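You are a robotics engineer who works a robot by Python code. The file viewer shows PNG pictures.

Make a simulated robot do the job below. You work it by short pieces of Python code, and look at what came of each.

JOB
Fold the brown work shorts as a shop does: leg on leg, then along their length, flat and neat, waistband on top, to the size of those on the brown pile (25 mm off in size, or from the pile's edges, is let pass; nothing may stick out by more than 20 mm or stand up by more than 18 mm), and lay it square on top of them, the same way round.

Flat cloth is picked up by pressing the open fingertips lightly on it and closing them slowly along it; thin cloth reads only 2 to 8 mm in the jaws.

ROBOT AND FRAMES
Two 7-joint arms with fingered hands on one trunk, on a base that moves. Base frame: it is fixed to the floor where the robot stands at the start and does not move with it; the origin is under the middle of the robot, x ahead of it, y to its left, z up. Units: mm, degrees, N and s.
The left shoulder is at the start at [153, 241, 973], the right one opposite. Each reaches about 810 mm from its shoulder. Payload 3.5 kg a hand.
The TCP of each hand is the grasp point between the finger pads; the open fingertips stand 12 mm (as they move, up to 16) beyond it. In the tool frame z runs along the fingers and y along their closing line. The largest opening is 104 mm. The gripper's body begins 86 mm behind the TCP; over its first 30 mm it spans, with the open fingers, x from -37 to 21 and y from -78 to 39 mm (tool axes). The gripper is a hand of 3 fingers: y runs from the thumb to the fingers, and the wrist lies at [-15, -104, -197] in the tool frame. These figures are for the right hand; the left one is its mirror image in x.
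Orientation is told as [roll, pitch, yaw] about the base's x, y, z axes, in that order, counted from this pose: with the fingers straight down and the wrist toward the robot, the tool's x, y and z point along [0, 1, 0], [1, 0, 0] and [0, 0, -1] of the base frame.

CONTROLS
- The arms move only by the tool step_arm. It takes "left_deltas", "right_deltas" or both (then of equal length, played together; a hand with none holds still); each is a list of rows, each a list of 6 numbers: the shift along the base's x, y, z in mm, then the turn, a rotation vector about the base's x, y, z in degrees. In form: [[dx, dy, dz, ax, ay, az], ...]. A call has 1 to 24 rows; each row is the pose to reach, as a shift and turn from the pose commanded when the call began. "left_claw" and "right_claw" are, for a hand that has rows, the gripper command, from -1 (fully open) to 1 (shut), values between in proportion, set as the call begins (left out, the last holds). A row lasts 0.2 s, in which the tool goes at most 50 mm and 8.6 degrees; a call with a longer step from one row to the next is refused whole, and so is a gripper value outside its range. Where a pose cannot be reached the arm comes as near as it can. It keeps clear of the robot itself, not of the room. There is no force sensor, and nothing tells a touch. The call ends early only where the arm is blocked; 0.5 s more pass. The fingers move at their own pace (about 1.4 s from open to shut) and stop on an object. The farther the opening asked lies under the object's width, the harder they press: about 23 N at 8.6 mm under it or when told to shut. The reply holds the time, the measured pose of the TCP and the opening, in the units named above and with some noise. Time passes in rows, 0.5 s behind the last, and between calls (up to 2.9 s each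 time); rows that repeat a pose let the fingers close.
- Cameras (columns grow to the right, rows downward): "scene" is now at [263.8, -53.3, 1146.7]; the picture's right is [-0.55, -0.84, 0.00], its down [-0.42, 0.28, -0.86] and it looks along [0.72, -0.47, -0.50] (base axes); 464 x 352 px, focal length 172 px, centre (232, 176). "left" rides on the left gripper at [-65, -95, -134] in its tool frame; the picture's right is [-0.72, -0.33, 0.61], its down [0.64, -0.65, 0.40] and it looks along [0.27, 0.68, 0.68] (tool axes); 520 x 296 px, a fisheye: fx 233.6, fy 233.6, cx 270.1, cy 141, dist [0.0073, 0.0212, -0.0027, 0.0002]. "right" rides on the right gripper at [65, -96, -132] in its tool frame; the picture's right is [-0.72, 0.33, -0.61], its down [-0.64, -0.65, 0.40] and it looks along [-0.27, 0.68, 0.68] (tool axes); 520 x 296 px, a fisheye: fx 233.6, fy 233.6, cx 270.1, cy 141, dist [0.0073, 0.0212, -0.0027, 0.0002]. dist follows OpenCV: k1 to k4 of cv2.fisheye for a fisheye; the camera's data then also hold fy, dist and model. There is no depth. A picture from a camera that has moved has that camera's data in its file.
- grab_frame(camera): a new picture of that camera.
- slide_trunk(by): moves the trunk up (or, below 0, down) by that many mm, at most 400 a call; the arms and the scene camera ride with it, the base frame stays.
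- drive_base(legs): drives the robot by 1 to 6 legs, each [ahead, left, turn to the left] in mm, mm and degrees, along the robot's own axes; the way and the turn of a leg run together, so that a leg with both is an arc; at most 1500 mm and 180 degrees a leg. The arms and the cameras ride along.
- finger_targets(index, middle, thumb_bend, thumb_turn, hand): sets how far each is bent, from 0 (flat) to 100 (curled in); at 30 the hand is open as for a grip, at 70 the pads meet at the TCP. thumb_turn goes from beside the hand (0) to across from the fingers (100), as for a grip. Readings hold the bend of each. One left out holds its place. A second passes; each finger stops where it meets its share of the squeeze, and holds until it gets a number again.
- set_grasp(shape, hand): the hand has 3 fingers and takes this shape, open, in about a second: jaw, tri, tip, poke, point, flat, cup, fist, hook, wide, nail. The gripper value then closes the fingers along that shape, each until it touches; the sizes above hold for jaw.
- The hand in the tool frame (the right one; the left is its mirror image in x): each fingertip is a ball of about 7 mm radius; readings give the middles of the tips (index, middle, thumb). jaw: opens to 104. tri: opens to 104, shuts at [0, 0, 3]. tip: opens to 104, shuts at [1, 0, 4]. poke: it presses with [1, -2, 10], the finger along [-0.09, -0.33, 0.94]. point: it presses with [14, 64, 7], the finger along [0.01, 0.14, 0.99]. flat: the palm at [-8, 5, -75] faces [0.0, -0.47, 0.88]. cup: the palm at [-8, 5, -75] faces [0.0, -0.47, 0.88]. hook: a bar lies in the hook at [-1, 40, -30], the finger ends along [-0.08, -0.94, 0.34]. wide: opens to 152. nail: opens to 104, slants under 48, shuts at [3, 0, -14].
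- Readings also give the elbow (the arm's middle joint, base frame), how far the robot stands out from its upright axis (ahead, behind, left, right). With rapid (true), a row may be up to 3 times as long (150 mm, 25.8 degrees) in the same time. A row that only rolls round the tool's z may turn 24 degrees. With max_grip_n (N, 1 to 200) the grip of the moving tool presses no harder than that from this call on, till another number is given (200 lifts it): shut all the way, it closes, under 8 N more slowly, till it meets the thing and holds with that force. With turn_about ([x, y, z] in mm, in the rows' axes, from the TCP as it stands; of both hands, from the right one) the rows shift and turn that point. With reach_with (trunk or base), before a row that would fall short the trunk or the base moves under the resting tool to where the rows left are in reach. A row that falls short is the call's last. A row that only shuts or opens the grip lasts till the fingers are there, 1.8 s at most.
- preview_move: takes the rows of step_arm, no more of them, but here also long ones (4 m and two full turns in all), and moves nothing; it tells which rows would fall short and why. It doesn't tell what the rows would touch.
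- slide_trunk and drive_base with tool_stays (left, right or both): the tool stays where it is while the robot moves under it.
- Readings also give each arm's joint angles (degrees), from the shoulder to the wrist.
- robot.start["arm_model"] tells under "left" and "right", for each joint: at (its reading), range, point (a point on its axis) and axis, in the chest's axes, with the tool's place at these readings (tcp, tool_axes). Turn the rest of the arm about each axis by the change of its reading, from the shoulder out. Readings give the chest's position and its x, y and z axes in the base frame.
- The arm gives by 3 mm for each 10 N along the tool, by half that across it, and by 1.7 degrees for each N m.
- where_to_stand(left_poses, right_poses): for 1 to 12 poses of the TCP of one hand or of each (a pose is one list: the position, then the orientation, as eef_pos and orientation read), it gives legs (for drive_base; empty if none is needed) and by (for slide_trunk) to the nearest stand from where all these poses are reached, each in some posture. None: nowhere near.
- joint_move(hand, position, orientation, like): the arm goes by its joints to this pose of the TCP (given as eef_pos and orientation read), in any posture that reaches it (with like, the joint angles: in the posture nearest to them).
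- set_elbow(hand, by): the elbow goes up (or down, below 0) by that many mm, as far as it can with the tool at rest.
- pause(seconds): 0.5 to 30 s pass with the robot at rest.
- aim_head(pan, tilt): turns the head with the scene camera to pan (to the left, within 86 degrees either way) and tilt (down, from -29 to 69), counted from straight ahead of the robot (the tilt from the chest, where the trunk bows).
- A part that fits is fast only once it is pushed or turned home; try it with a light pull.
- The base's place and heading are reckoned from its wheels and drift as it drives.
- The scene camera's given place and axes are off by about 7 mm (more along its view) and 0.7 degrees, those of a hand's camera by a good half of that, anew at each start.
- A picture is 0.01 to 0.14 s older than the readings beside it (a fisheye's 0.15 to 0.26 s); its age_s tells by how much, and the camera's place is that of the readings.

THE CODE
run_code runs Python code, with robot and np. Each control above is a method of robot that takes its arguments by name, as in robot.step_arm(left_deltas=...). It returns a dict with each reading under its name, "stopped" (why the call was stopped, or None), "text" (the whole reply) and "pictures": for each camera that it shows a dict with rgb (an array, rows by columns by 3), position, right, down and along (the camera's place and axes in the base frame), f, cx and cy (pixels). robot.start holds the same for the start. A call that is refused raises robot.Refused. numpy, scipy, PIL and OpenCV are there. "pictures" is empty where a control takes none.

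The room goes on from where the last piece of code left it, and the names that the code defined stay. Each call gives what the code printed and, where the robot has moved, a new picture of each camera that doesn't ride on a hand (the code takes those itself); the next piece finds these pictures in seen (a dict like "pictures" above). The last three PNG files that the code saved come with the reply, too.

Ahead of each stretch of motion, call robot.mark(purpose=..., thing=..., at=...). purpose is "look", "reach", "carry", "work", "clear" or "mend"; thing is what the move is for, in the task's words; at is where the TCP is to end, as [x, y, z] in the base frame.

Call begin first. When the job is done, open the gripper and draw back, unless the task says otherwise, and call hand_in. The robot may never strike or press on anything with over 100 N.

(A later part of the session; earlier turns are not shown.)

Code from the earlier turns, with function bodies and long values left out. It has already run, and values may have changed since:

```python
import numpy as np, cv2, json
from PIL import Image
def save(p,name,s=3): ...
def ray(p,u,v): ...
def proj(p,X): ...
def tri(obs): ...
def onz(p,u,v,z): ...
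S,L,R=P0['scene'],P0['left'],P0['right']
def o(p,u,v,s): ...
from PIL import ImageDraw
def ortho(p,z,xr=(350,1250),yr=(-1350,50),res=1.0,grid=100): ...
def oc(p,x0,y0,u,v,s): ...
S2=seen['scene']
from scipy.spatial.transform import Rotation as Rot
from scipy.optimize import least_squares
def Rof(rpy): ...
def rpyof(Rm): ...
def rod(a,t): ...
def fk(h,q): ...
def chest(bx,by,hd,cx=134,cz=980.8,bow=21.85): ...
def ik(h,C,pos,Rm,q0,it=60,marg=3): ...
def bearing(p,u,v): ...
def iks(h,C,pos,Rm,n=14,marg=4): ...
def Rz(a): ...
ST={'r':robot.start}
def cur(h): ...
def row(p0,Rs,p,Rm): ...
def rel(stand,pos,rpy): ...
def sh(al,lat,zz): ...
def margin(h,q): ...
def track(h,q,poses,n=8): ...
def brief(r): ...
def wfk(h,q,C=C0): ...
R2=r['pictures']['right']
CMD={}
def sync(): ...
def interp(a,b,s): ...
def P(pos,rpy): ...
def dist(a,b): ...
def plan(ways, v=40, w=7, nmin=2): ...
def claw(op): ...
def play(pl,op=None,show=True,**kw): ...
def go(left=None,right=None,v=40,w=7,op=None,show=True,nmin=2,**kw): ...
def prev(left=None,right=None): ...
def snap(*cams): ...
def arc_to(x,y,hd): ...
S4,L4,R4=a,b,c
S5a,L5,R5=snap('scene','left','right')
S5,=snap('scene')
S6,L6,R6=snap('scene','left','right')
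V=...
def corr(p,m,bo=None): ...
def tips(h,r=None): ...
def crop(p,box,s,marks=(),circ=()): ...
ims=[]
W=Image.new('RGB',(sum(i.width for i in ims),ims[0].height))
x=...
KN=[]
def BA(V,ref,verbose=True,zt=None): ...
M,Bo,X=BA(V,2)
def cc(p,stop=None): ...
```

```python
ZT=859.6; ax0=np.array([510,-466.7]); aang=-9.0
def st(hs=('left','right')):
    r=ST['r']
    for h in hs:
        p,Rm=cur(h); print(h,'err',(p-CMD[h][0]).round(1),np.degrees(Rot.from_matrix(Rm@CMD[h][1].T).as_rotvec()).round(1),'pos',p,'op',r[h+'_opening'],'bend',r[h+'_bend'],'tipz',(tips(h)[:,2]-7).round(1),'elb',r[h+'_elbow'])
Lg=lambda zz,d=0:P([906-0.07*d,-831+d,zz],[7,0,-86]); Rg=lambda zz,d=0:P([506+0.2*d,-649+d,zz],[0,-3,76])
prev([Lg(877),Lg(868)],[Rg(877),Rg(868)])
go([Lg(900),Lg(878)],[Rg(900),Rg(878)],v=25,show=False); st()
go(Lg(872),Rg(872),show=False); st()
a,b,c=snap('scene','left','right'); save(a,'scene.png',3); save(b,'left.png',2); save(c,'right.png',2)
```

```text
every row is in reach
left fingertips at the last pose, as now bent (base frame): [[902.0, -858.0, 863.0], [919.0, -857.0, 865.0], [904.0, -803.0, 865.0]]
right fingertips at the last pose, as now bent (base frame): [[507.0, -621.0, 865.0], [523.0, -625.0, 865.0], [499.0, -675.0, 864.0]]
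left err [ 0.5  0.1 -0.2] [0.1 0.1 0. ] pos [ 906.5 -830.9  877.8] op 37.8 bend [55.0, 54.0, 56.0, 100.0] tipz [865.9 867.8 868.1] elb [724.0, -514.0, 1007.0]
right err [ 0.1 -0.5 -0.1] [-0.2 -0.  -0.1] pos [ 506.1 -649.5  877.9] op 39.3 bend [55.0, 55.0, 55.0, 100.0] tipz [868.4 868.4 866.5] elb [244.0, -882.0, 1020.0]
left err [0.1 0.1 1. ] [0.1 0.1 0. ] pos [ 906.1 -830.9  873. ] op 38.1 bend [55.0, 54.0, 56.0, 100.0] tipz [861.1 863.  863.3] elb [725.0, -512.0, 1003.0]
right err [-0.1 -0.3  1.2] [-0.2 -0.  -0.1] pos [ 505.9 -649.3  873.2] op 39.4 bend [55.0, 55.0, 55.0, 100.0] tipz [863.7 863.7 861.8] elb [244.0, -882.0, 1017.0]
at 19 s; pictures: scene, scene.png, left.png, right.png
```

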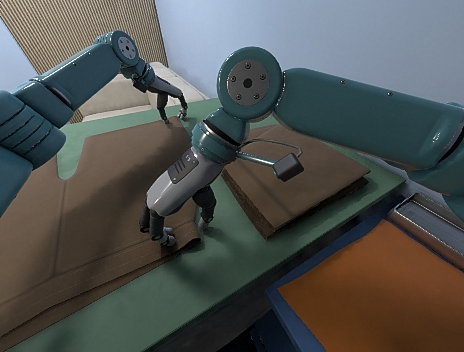

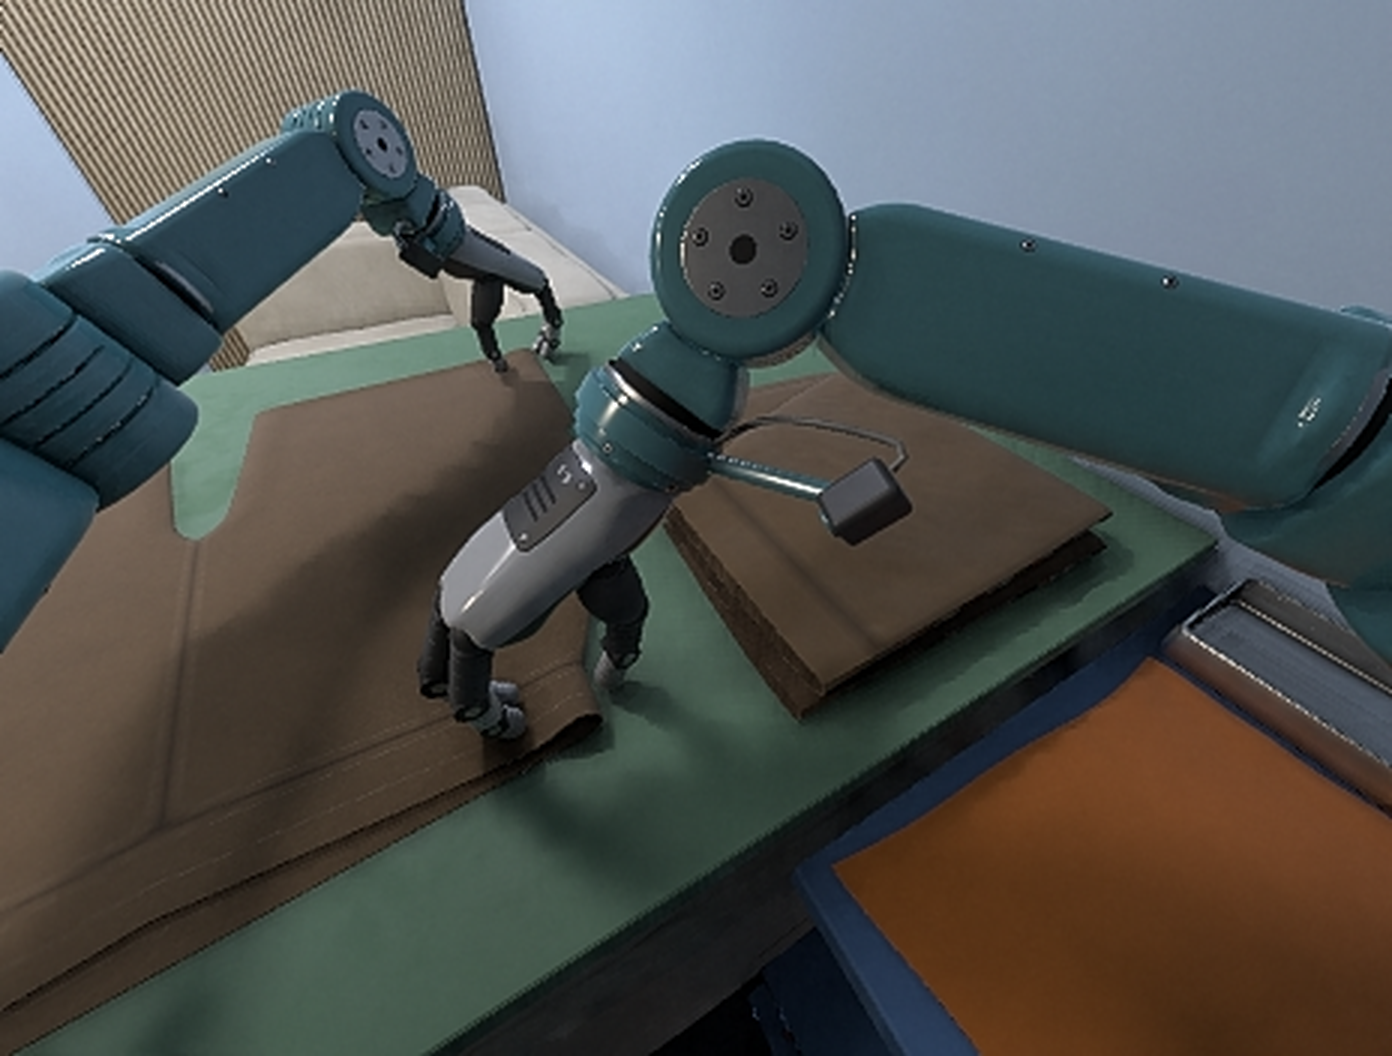

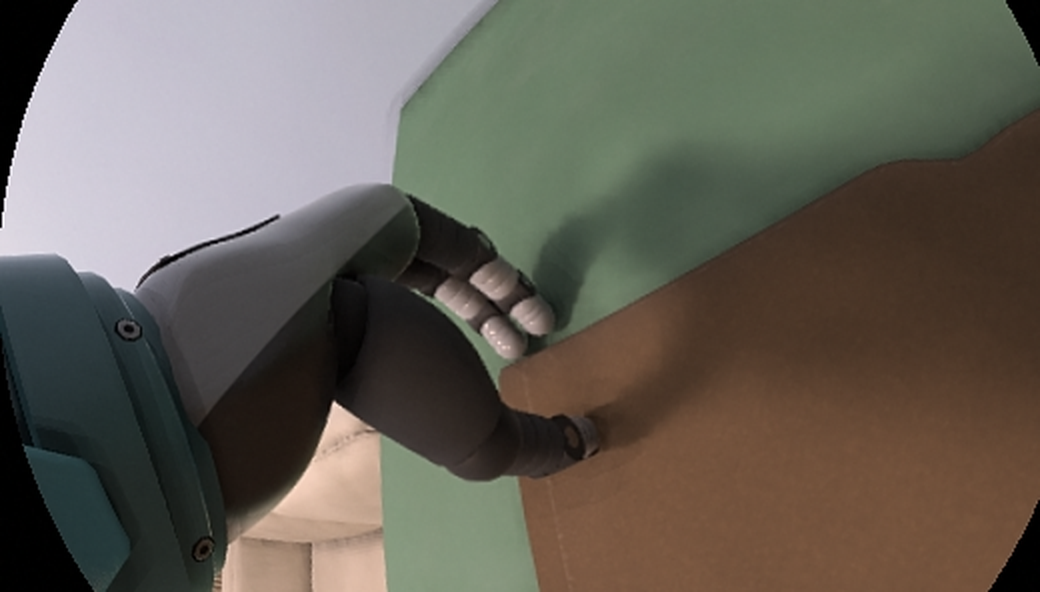

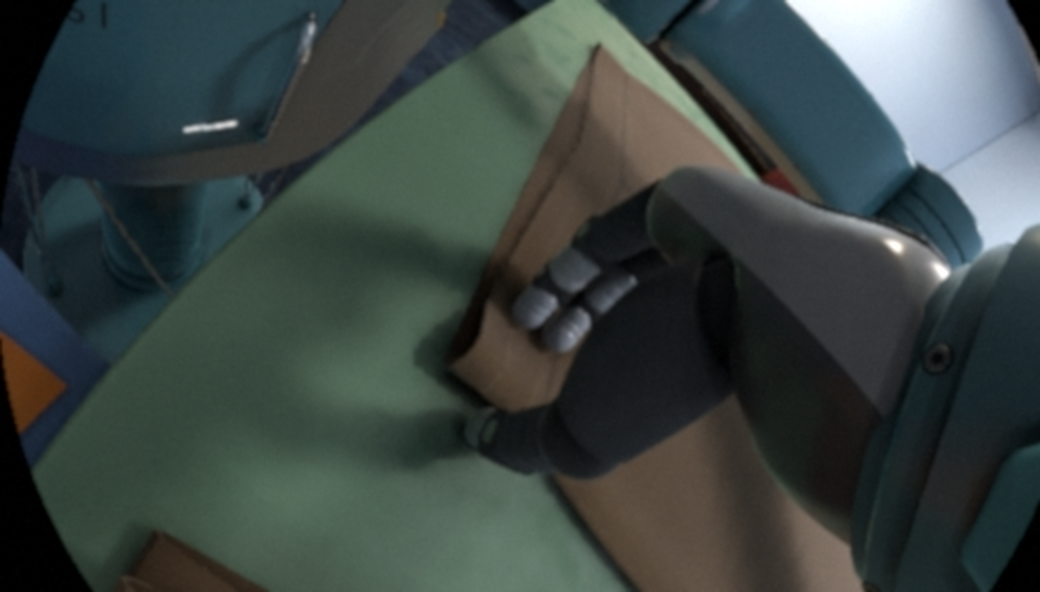

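```python
go(Lg(869),Rg(869),show=False); st()
```

```text
left err [-0.3  0.3  3.5] [-0.3  0.1  0.1] pos [ 905.7 -830.7  872.5] op 40.7 bend [55.0, 54.0, 54.0, 100.0] tipz [860.8 862.7 862.6] elb [726.0, -510.0, 1002.0]
right err [-0.3  0.1  3.9] [-0.4 -0.1 -0.1] pos [ 505.7 -648.9  872.9] op 40.7 bend [55.0, 55.0, 54.0, 100.0] tipz [863.3 863.4 861.9] elb [244.0, -882.0, 1017.0]
at 20 s; pictures: scene
```

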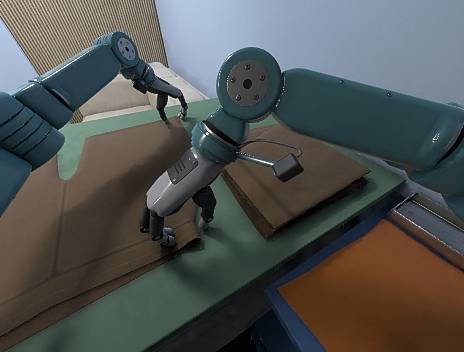

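```python
ZT=861.3
for opn,d in [(27,5),(14,10)]:
    go(Lg(871.3,d),Rg(871.3,d),op={'left':opn,'right':opn},nmin=3,show=False); st()
a,b,c=snap('scene','left','right'); L7,R7=b,c
def side(ims):
    W=Image.new('RGB',(sum(i.width for i in ims),max(i.height for i in ims))); x=0
    for i in ims: W.paste(i,(x,0)); x+=i.width
    return W
side([crop(b,(210,110,360,260),4),crop(c,(180,110,330,260),4)]).save('a.png')
side([crop(a,(140,95,210,145),8),crop(a,(140,200,230,270),7)]).save('b.png')
```

```text
left err [ 0.1  0.6 -0.4] [0.1 0.1 0. ] pos [ 905.8 -825.4  870.9] op 23.4 bend [70.0, 66.0, 64.0, 100.0] tipz [862.2 863.8 864.6] elb [730.0, -503.1, 1000.0]
right err [ 0.5 -0.1  0.4] [-0.2 -0.  -0.1] pos [ 507.5 -644.1  871.7] op 25.7 bend [70.0, 64.0, 62.0, 100.0] tipz [864.1 862.6 865.1] elb [247.1, -880.0, 1016.0]
left err [ 0.  -0.3  1.3] [-0.   0.1 -0. ] pos [ 905.3 -821.3  872.6] op 11.6 bend [67.0, 67.0, 65.0, 100.0] tipz [861.  863.7 863.4] elb [732.0, -498.0, 1000.0]
right err [-0.2 -0.5  1.4] [-0.2 -0.  -0.1] pos [ 507.8 -639.5  872.7] op 8.3 bend [70.0, 69.0, 67.0, 100.0] tipz [864.  862.8 863.2] elb [248.0, -878.0, 1017.0]
at 22 s; pictures: scene, a.png, b.png
```

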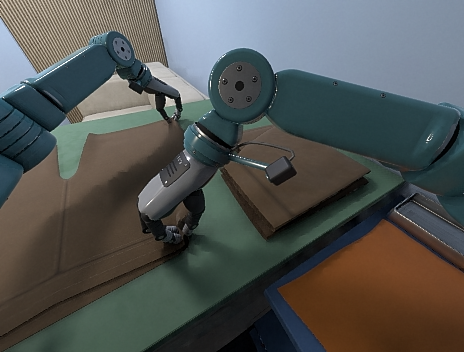

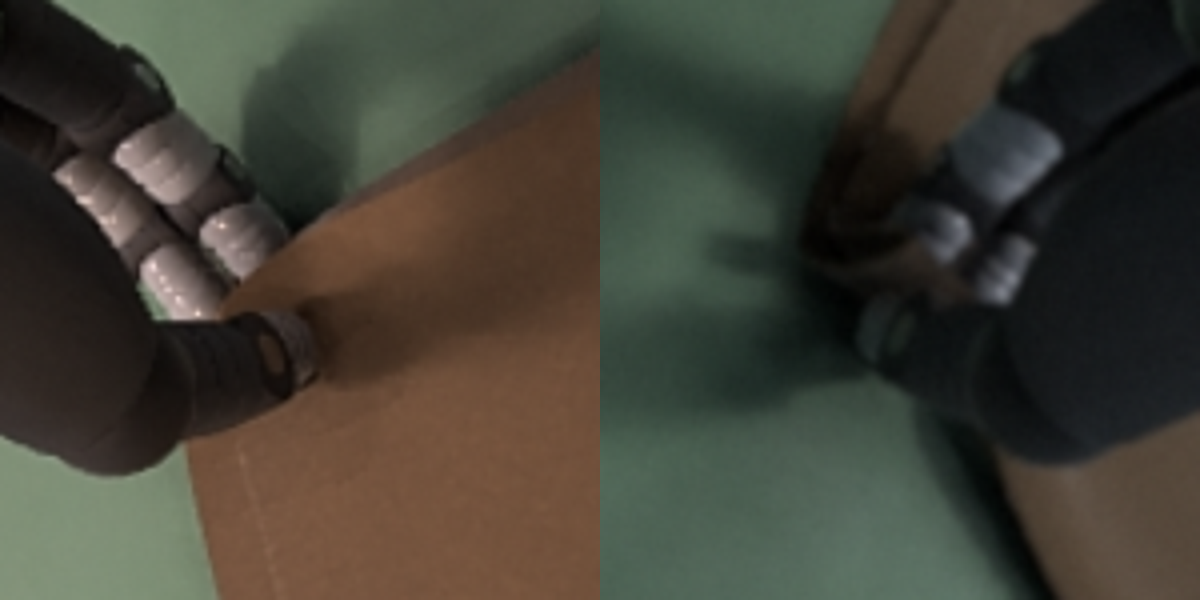

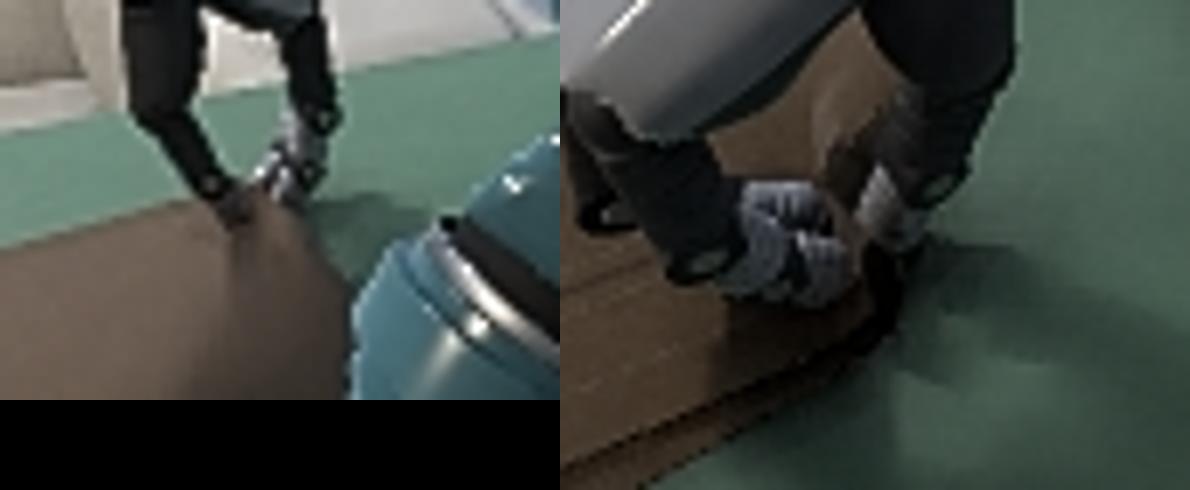

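```python
go(Lg(871.5,12),Rg(871.5,12),op={'left':0,'right':0},nmin=4,show=False); st()
robot.mark(purpose="work",thing="fold the right leg onto the left leg",at=[915,-790,935])
go(P([910,-795,930],[10,-5,-86]),P([510,-628,905],[0,-2,77]),v=20,show=False); st()
a,b,c=snap('scene','left','right'); save(a,'scene.png',3)
side([crop(b,(190,70,410,290),3),crop(c,(130,70,350,290),3)]).save('a.png')
```

```text
left err [-0.1  0.3  0.6] [0.1 0.1 0. ] pos [ 905.1 -818.7  872.1] op 5.3 bend [70.0, 71.0, 69.0, 100.0] tipz [861.4 864.1 863.5] elb [733.0, -494.0, 999.0]
right err [-0.6 -0.9  1.1] [-0.2 -0.1 -0.1] pos [ 507.8 -637.9  872.6] op 4.3 bend [71.0, 70.0, 67.0, 100.0] tipz [863.2 863.1 863.6] elb [249.0, -878.0, 1017.0]
left err [ 0.2 -0.2  0.2] [ 0.  -0.  -0.1] pos [ 910.2 -795.2  930.2] op 3.2 bend [69.0, 71.0, 69.0, 100.0] tipz [919.5 923.3 921.3] elb [744.0, -454.0, 1017.0]
right err [ 0.1 -0.7  0.1] [0.3 0.1 0. ] pos [ 510.1 -628.7  905.1] op 4.2 bend [71.0, 70.0, 67.0, 100.0] tipz [895.7 895.4 894.9] elb [251.0, -863.0, 1060.0]
at 25 s; pictures: scene, scene.png, a.png
```

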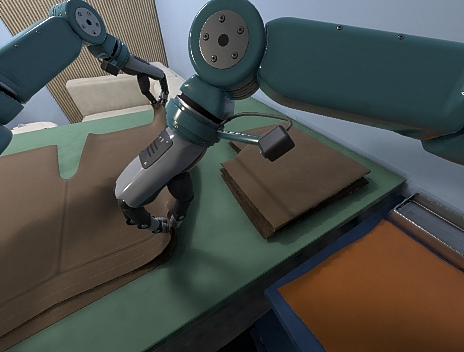

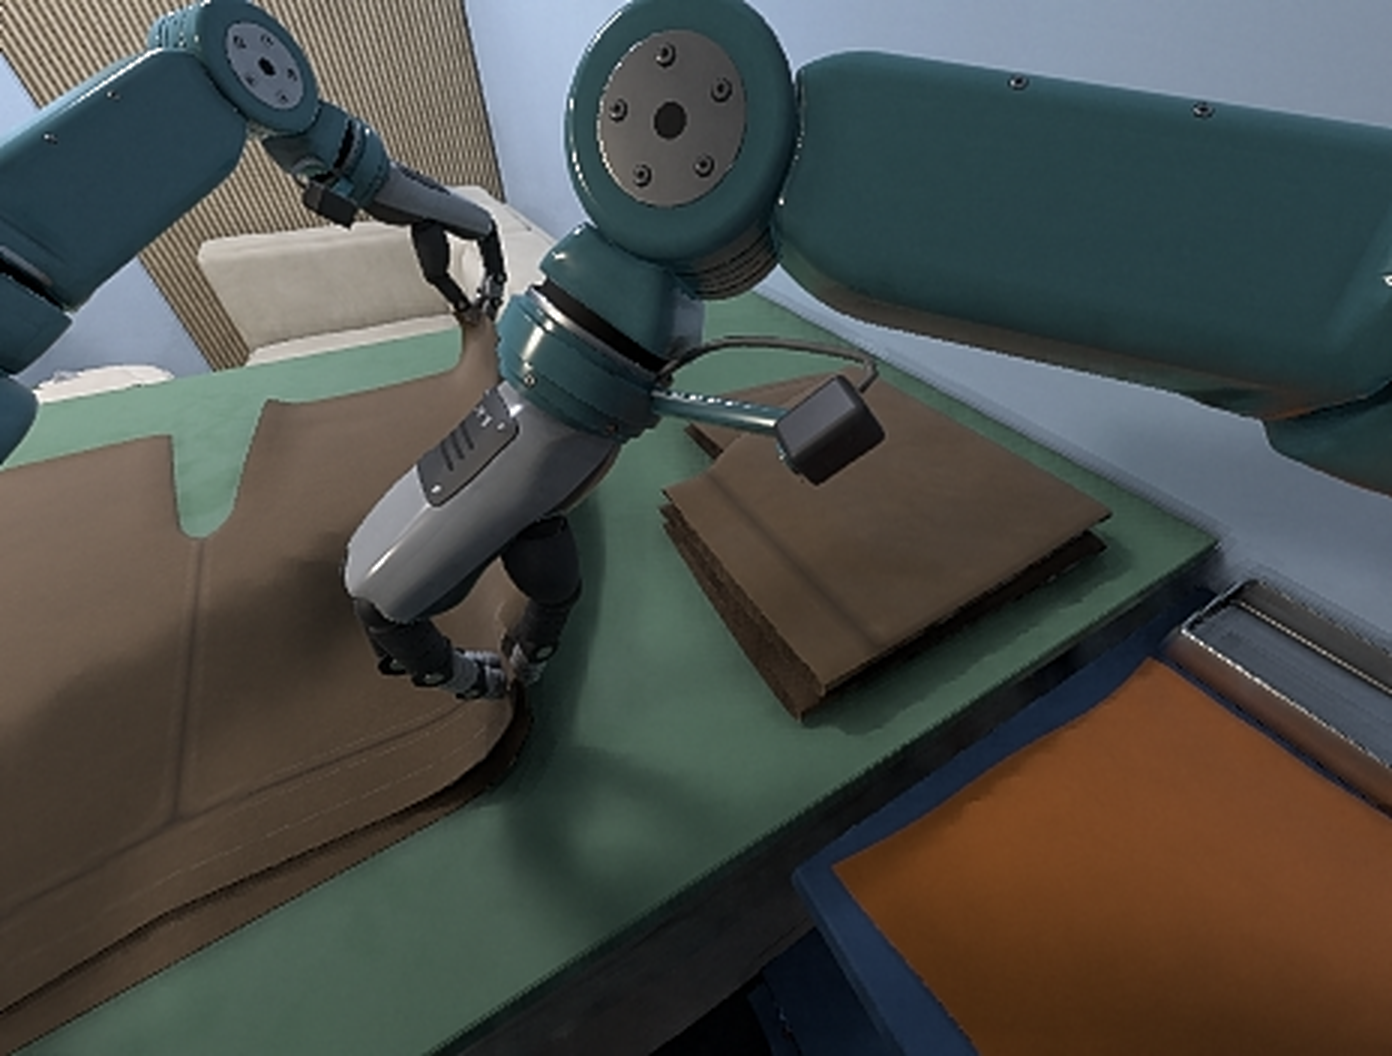

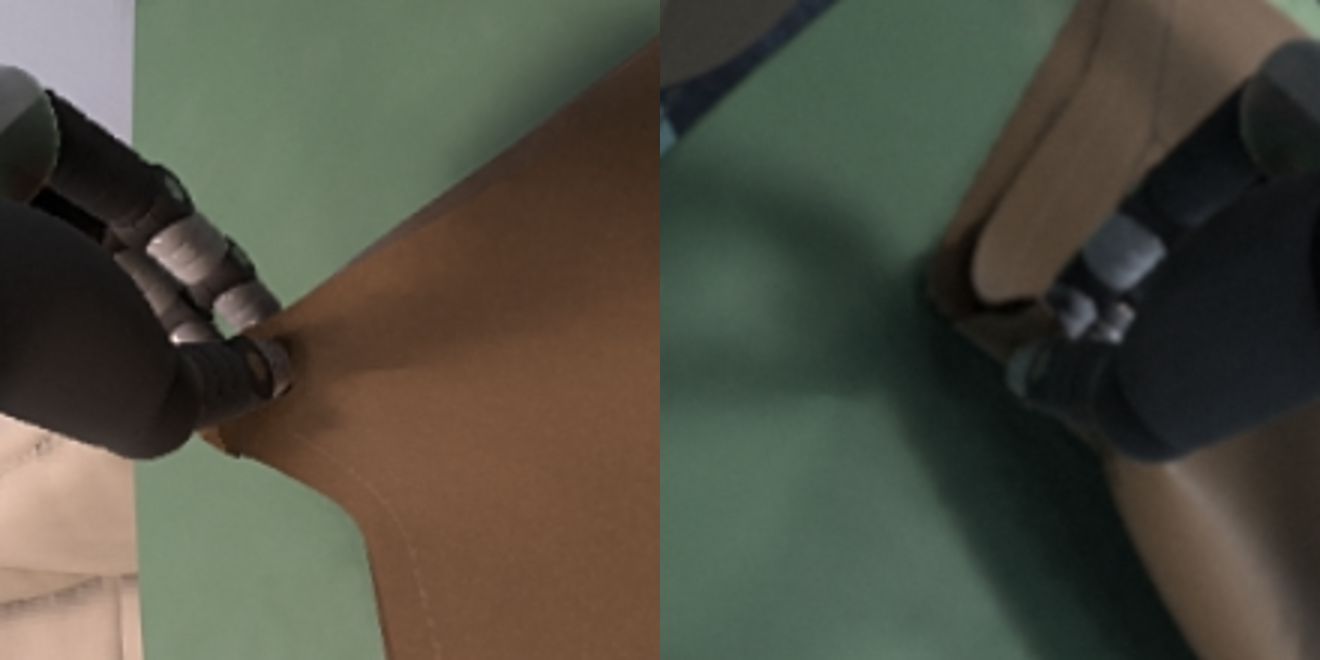

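```python
side([crop(L,(245,10,335,150),5),crop(L4,(175,195,275,296),5),crop(S,(90,112,170,215),6)]).save('a.png')
Lm=P(sh(447,-170,1047),[20,-10,-92]); Rm_=P(sh(25,-110,970),[0,0,81])
prev(Lm,Rm_)
```

```text
every row is in reach
left fingertips at the last pose, as now bent (base frame): [[921.0, -714.0, 1043.0], [936.0, -708.0, 1050.0], [925.0, -699.0, 1044.0]]
right fingertips at the last pose, as now bent (base frame): [[516.0, -574.0, 967.0], [529.0, -574.0, 967.0], [517.0, -587.0, 968.0]]
at 25 s; pictures: scene, a.png
```

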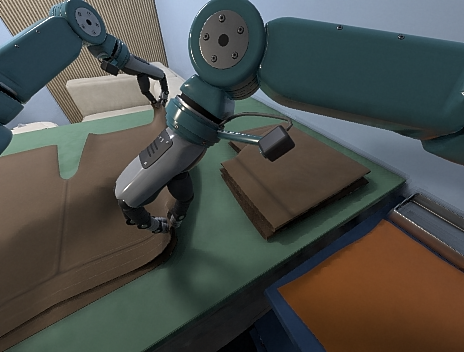

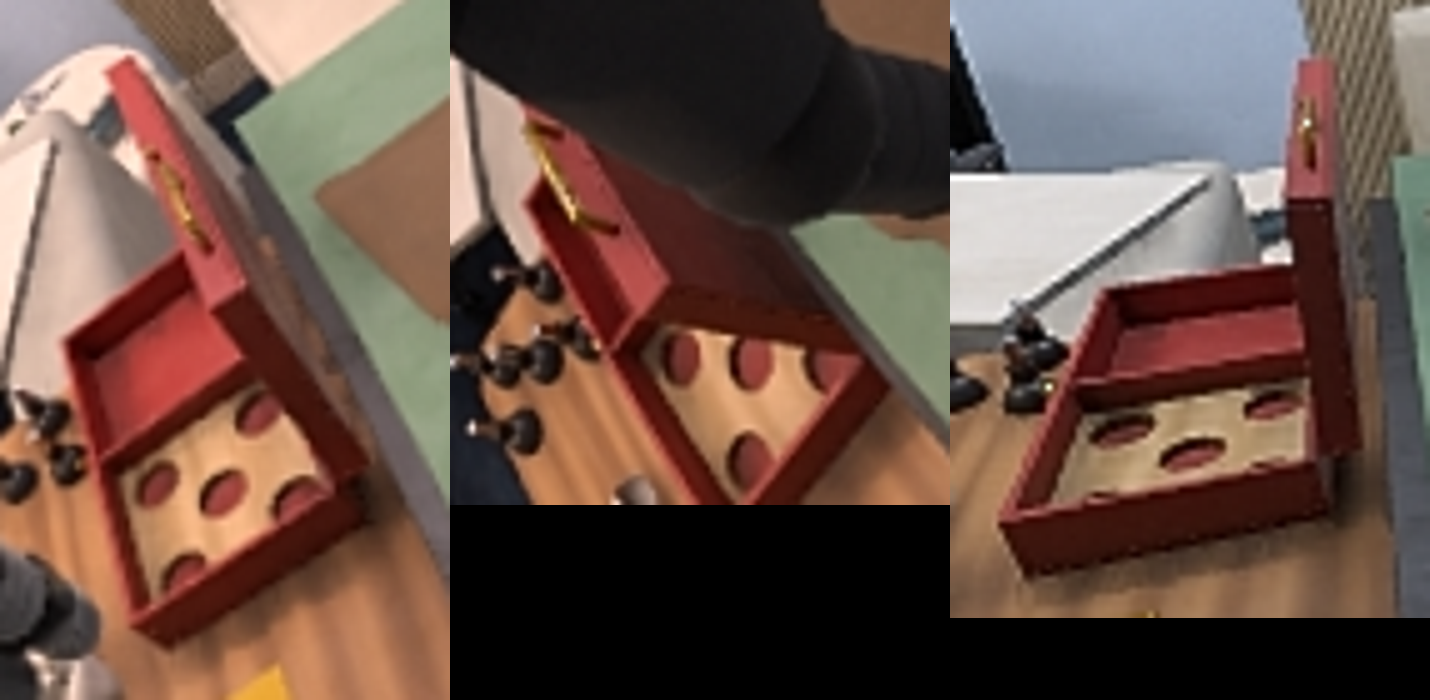

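```python
for p,c in ((S,'scene'),(S2,'scene'),(L,'left'),(R,'right'),(R2,'right')): p['cam']=c
print('lid corner',tri([oc(cc(L,0),245,10,248,285,5),oc(cc(L4,1),175,195,218,283,5),oc(cc(S,0),90,112,384,198,6)]))
robot.mark(purpose="work",thing="fold the right leg onto the left leg",at=[float(x) for x in sh(447,-10,1047)])
go([P(sh(447,-215,990),[15,-8,-89]),Lm],[P(sh(25,-135,938),[0,-1,79]),Rm_],v=25,show=False); st()
a1,=snap('scene'); save(a1,'a.png',2)
def slide(D,ang=81.0,**kw):
    hd=ST['r']['robot x, y, heading'][2]; d=Rz(-hd)@np.array([np.cos(np.radians(ang)),np.sin(np.radians(ang)),0])*D
    r=robot.drive_base(legs=[[float(d[0]),float(d[1]),0.0]],**kw); brief(r); sync(); return r
slide(160)
a,b,c=snap('scene','left','right'); save(a,'scene.png',3)
side([crop(b,(130,0,520,296),2),crop(c,(0,0,390,296),2)]).save('b.png')
```

```text
lid corner (array([ 920.6, -152.3,  929.7]), [[0.3, -0.0], [0.2, -0.1], [-0.4, -0.2]])
left err [-0.2  0.7 -0.3] [ 0.2 -0.  -0.2] pos [ 924.7 -703.8 1046.7] op 3.2 bend [69.0, 71.0, 69.0, 100.0] tipz [1036.1 1042.1 1037.3] elb [747.0, -388.0, 1045.0]
right err [-0.1 -0.2 -0.4] [-0.2  0.   0.1] pos [ 517.4 -579.5  969.6] op 4.2 bend [71.0, 70.0, 67.0, 100.0] tipz [960.  959.7 959.7] elb [273.0, -810.0, 1108.0]
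stopped None | clock 29.2 | left_eef_pos [947.9, -546.8, 1046.7] | left_orientation [20.0, -9.8, -92.3] | left_opening 3.2 | left_joint angles [131.4, 58.0, -68.4, 64.2, 89.8, -79.0, -33.7] | left_elbow [771.0, -230.0, 1045.0] | right_eef_pos [540.9, -421.3, 969.9] | right_orientation [0.0, 0.2, 80.9] | right_opening 4.2 | right_joint angles [138.8, -12.6, -81.4, 72.1, 142.3, -75.1, -49.7] | right_elbow [296.0, -651.0, 1109.0] | robot x, y, heading [189.6, -233.2, -56.3] | chest position [266.4, -342.0, 981.3] |
at 29 s; pictures: scene, a.png, scene.png, b.png
```

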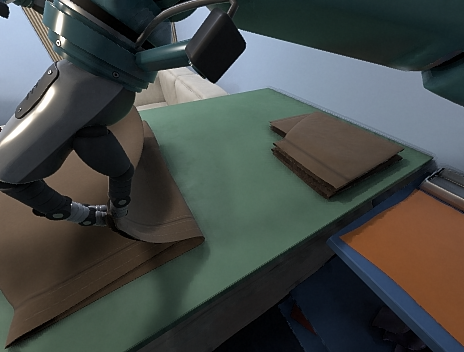

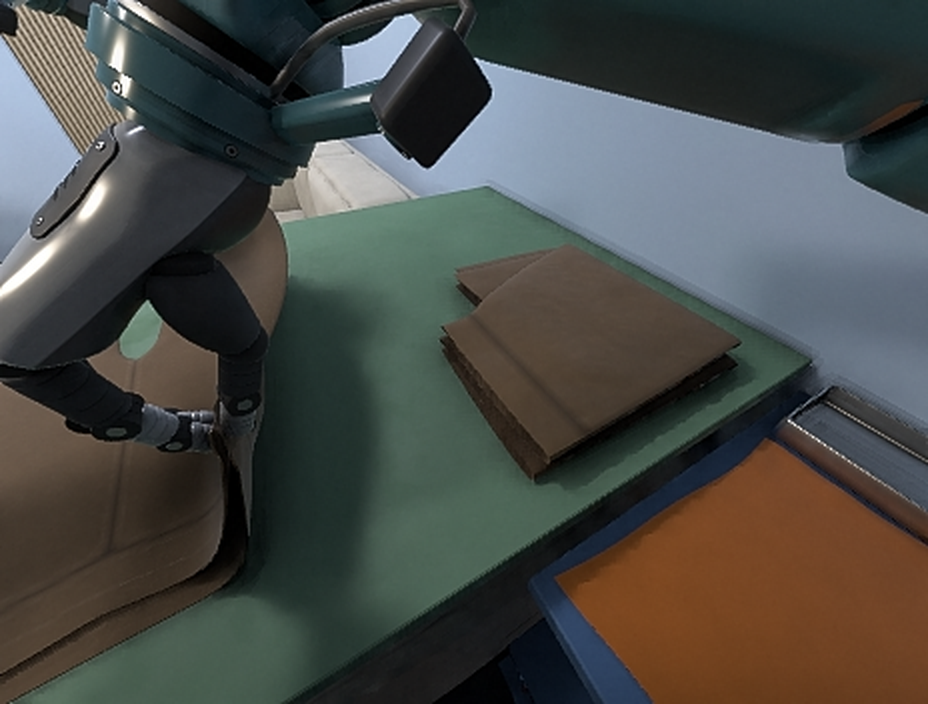

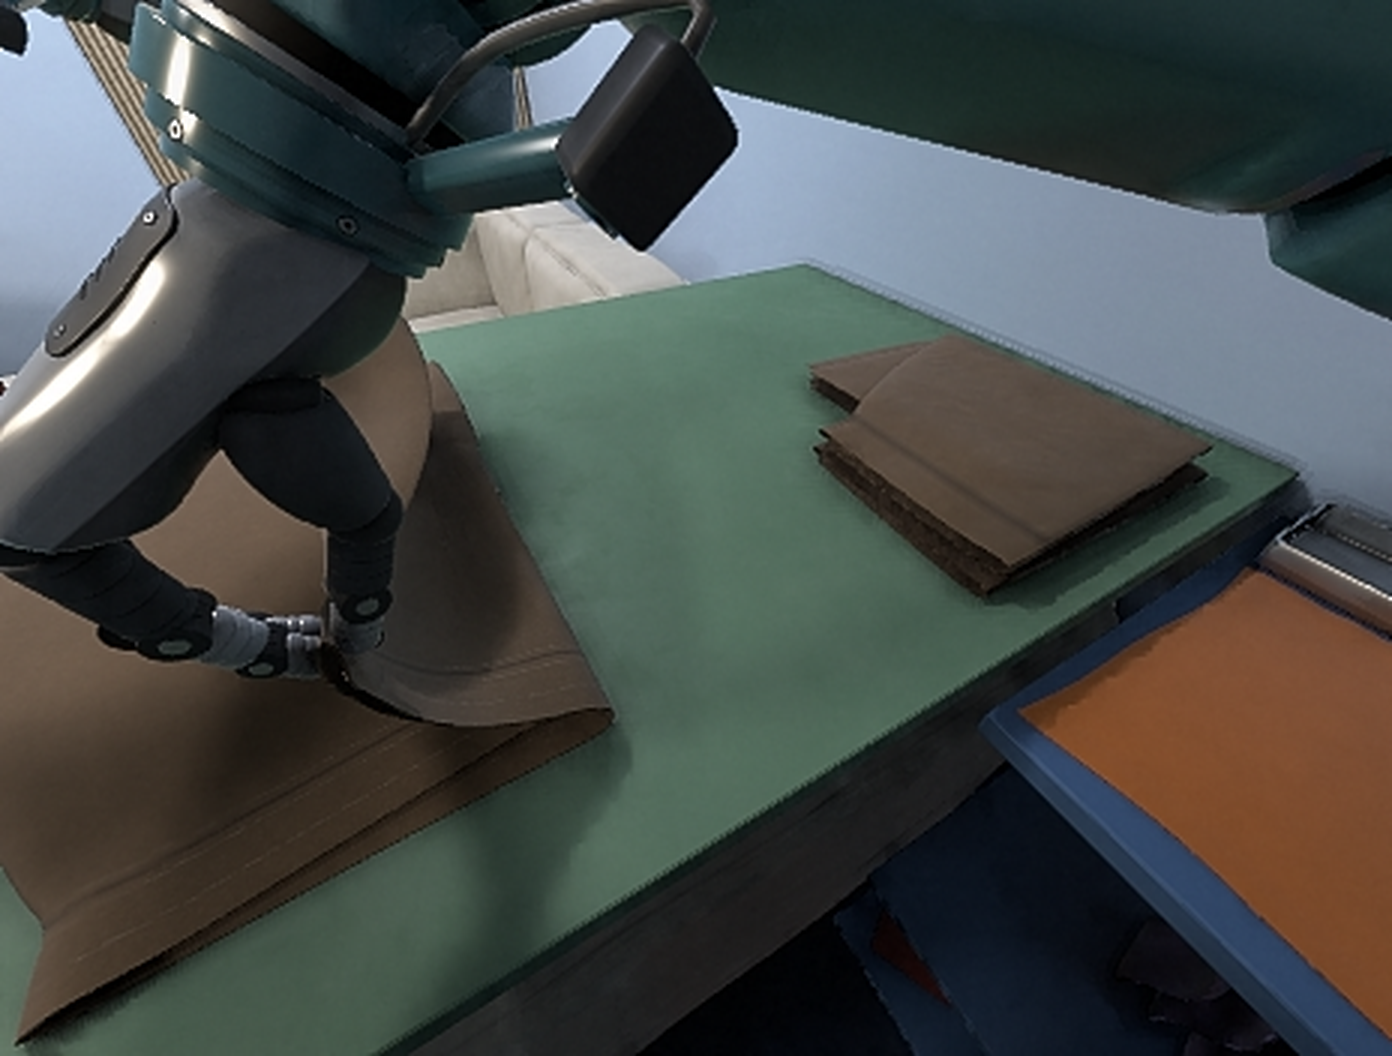

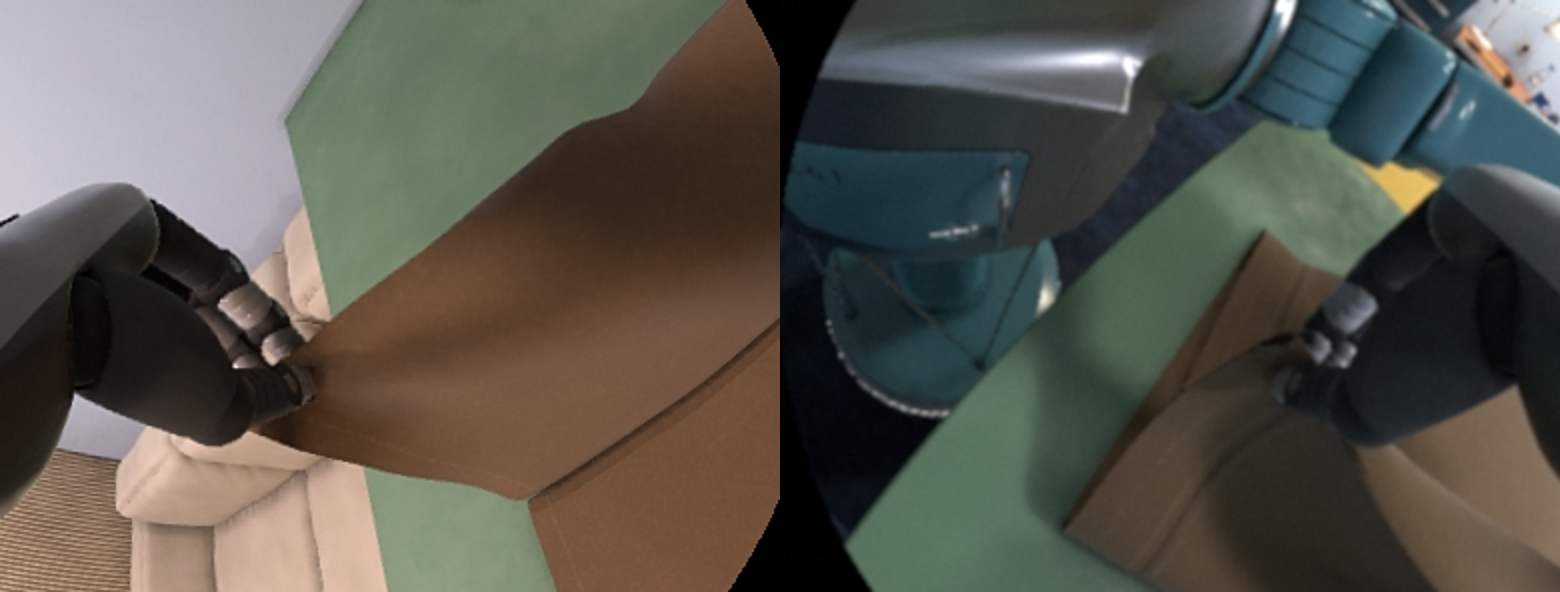

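```python
robot.mark(purpose="work",thing="fold the right leg onto the left leg",at=[float(x) for x in sh(447,130,1047)])
slide(140,tool_stays='right')
a,b,c=snap('scene','left','right'); save(a,'scene.png',3)
side([crop(b,(130,0,520,296),2),crop(c,(0,0,390,296),2)]).save('b.png')
side([ortho(cc(b),866,xr=(420,1100),yr=(-650,-150),res=0.8,grid=50),ortho(cc(c),866,xr=(420,1100),yr=(-650,-150),res=0.8,grid=50)]).save('a.png')
```

```text
stopped None | clock 32.9 | left_eef_pos [969.2, -409.8, 1046.3] | left_orientation [20.0, -9.8, -92.4] | left_opening 3.2 | left_joint angles [131.7, 57.9, -68.3, 64.1, 89.8, -79.2, -33.7] | left_elbow [793.0, -93.0, 1044.0] | right_eef_pos [540.7, -421.7, 969.5] | right_orientation [0.0, 0.1, 80.8] | right_opening 4.2 | right_joint angles [134.1, 0.6, -83.0, 68.4, 141.7, -87.6, -62.1] | right_elbow [273.0, -570.0, 1089.0] | robot x, y, heading [213.4, -93.7, -56.4] | chest position [288.6, -204.2, 979.6] |
at 33 s; pictures: scene, scene.png, b.png, a.png
```

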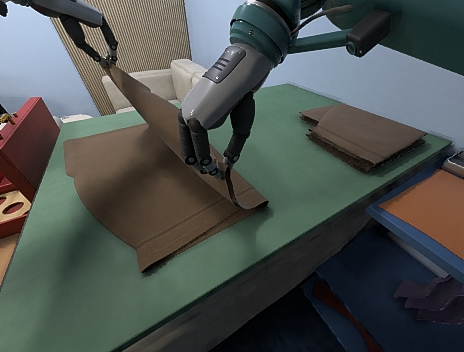

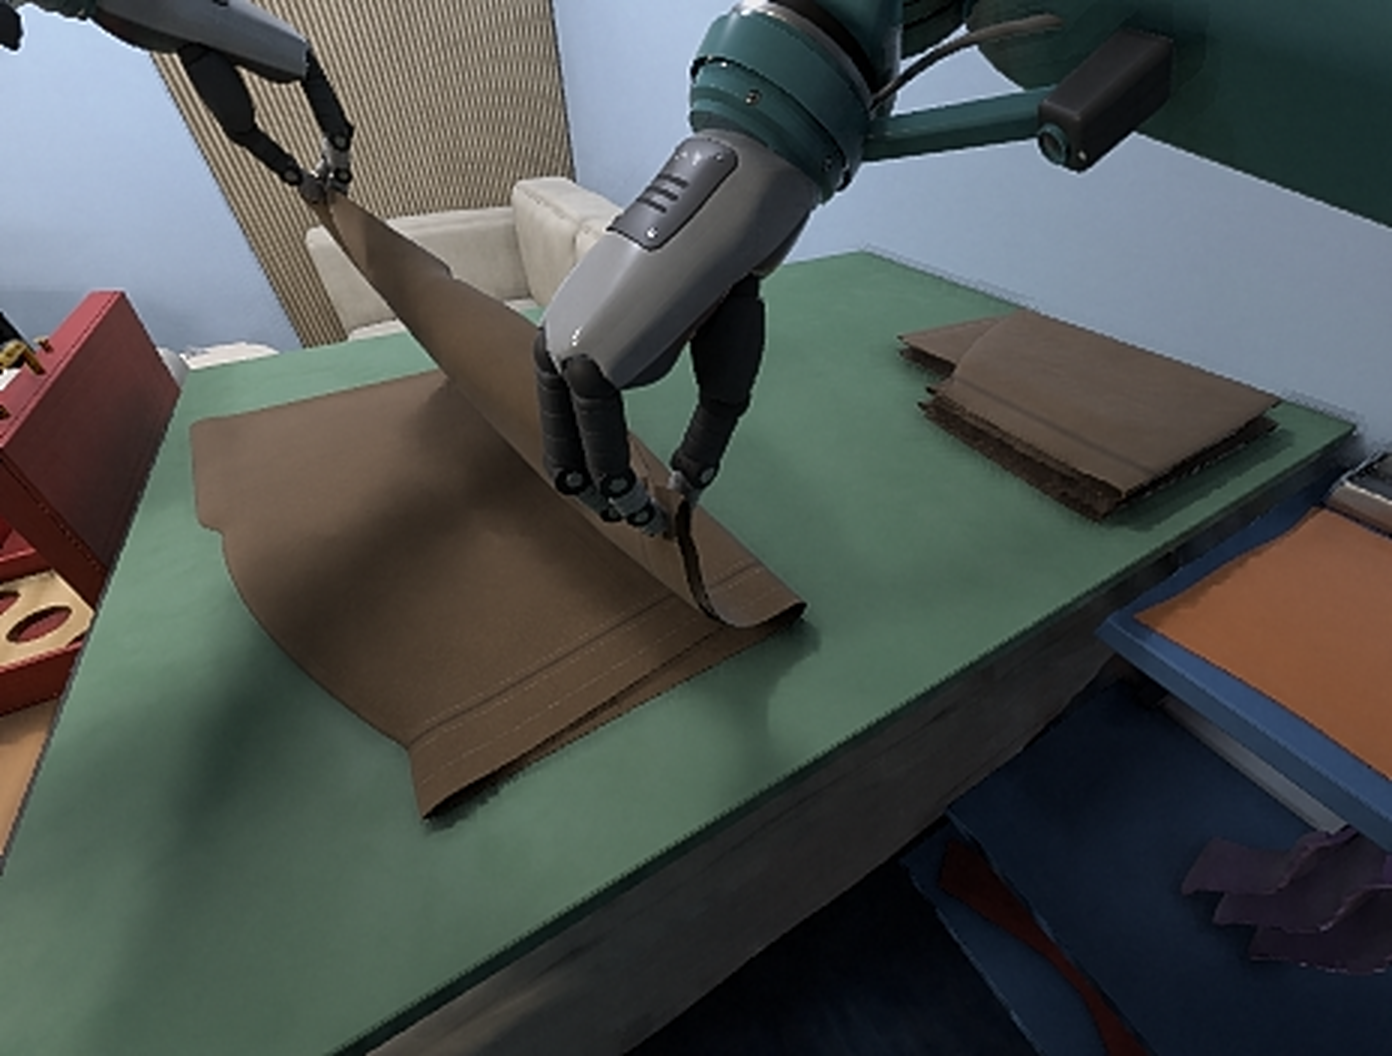

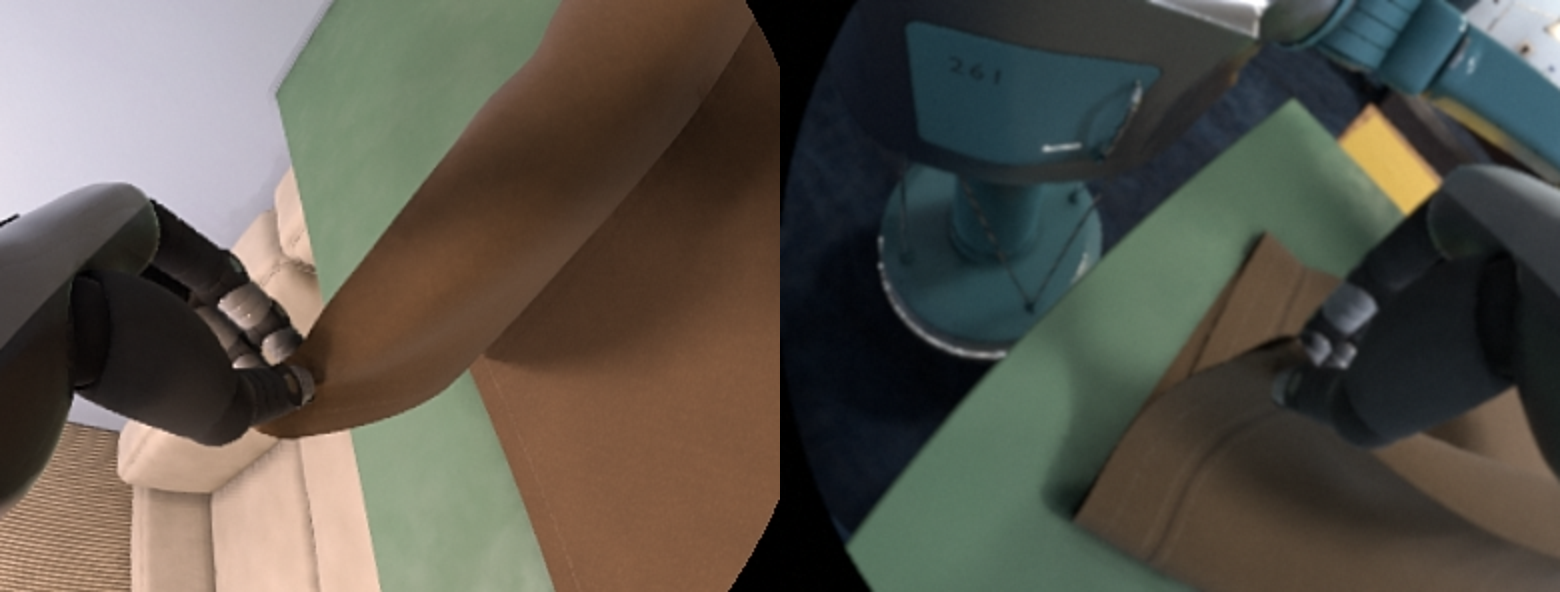

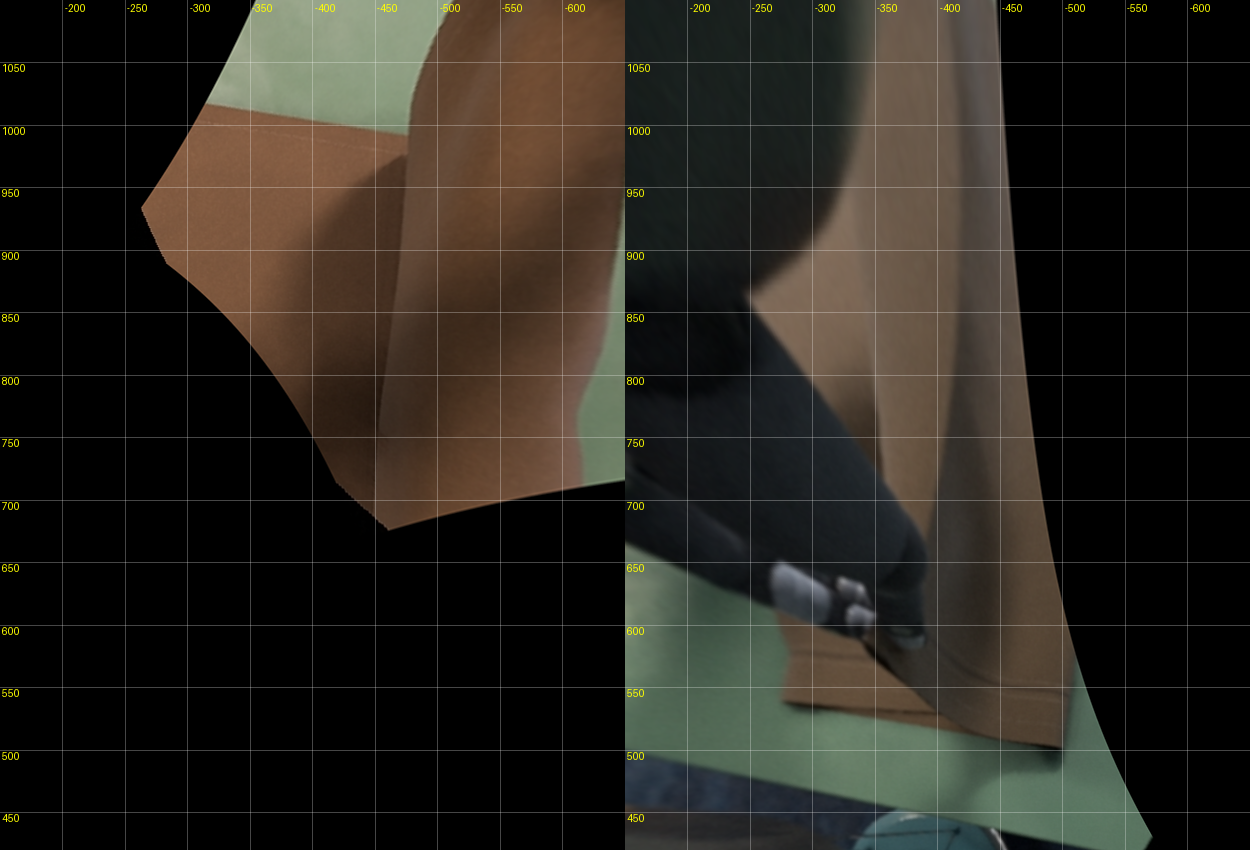

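```python
def al(Xp):
    a_=np.radians(aang); d=np.array(Xp)[:2]-ax0; return np.round([d@[np.cos(a_),np.sin(a_)],d@[-np.sin(a_),np.cos(a_)]],1)
q=cc(a)
for n,uv,zz in [('hemL',(191,425),868),('waistL',(424,818),872),('tFL',(187,372),861.3),('tFR',(863,251),861.3),('tNR',(1356,427),861.3)]:
    Xp=onz(*o(q,*uv,3),zz); print(n,Xp.round(1),al(Xp))
Lw=[P(sh(448,200,985),[14,-8,-95]),P(sh(449,275,908),[6,-4,-98])]
Rw=[P(sh(25,112,948),[0,3,81]),P(sh(25,160,902),[0,6,81])]
prev(Lw+[P(sh(449,300,882),[5,-4,-98])],Rw+[P(sh(25,185,882),[0,6,81])])
```

```text
hemL [1026.2 -233.   868. ] [473.3 311.5]
waistL [ 536.7 -274.9  872. ] [ -3.7 193.6]
tFL [1184.  -240.6  861.3] [630.3 328.8]
tFR [  974.7 -1222.3   861.3] [ 577.1 -673.6]
tNR [  301.4 -1077.3   861.3] [-110.5 -635.8]
every row is in reach
left fingertips at the last pose, as now bent (base frame): [[994.0, -250.0, 878.0], [1010.0, -247.0, 881.0], [1000.0, -236.0, 880.0]]
right fingertips at the last pose, as now bent (base frame): [[562.0, -283.0, 879.0], [575.0, -283.0, 878.0], [563.0, -296.0, 881.0]]
at 33 s; pictures: scene
```

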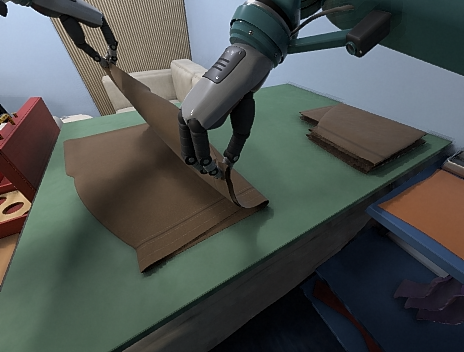

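```python
robot.mark(purpose="work",thing="lay the right leg on the left leg",at=[float(x) for x in sh(449,298,884)])
go(Lw,Rw,v=25,show=False); st()
a,b,c=snap('scene','left','right'); save(a,'scene.png',3)
side([crop(b,(130,0,520,296),2),crop(c,(0,0,390,296),2)]).save('b.png')
side([ortho(cc(b),868,xr=(800,1100),yr=(-500,-180),res=0.5,grid=50),ortho(cc(c),868,xr=(450,750),yr=(-520,-200),res=0.5,grid=50)]).save('a.png')
```

```text
left err [-0.4 -1.1  0.1] [ 0.2 -0.2  0.1] pos [ 996.1 -266.4  908.1] op 3.2 bend [69.0, 71.0, 69.0, 100.0] tipz [897.4 900.4 899.4] elb [791.0, -7.0, 989.0]
right err [0.3 0.4 0. ] [-0.  -0.3  0. ] pos [ 560.  -312.2  902. ] op 4.2 bend [71.0, 70.0, 67.0, 100.0] tipz [891.9 891.4 893.8] elb [316.0, -530.0, 1085.0]
at 36 s; pictures: scene, scene.png, b.png, a.png
```

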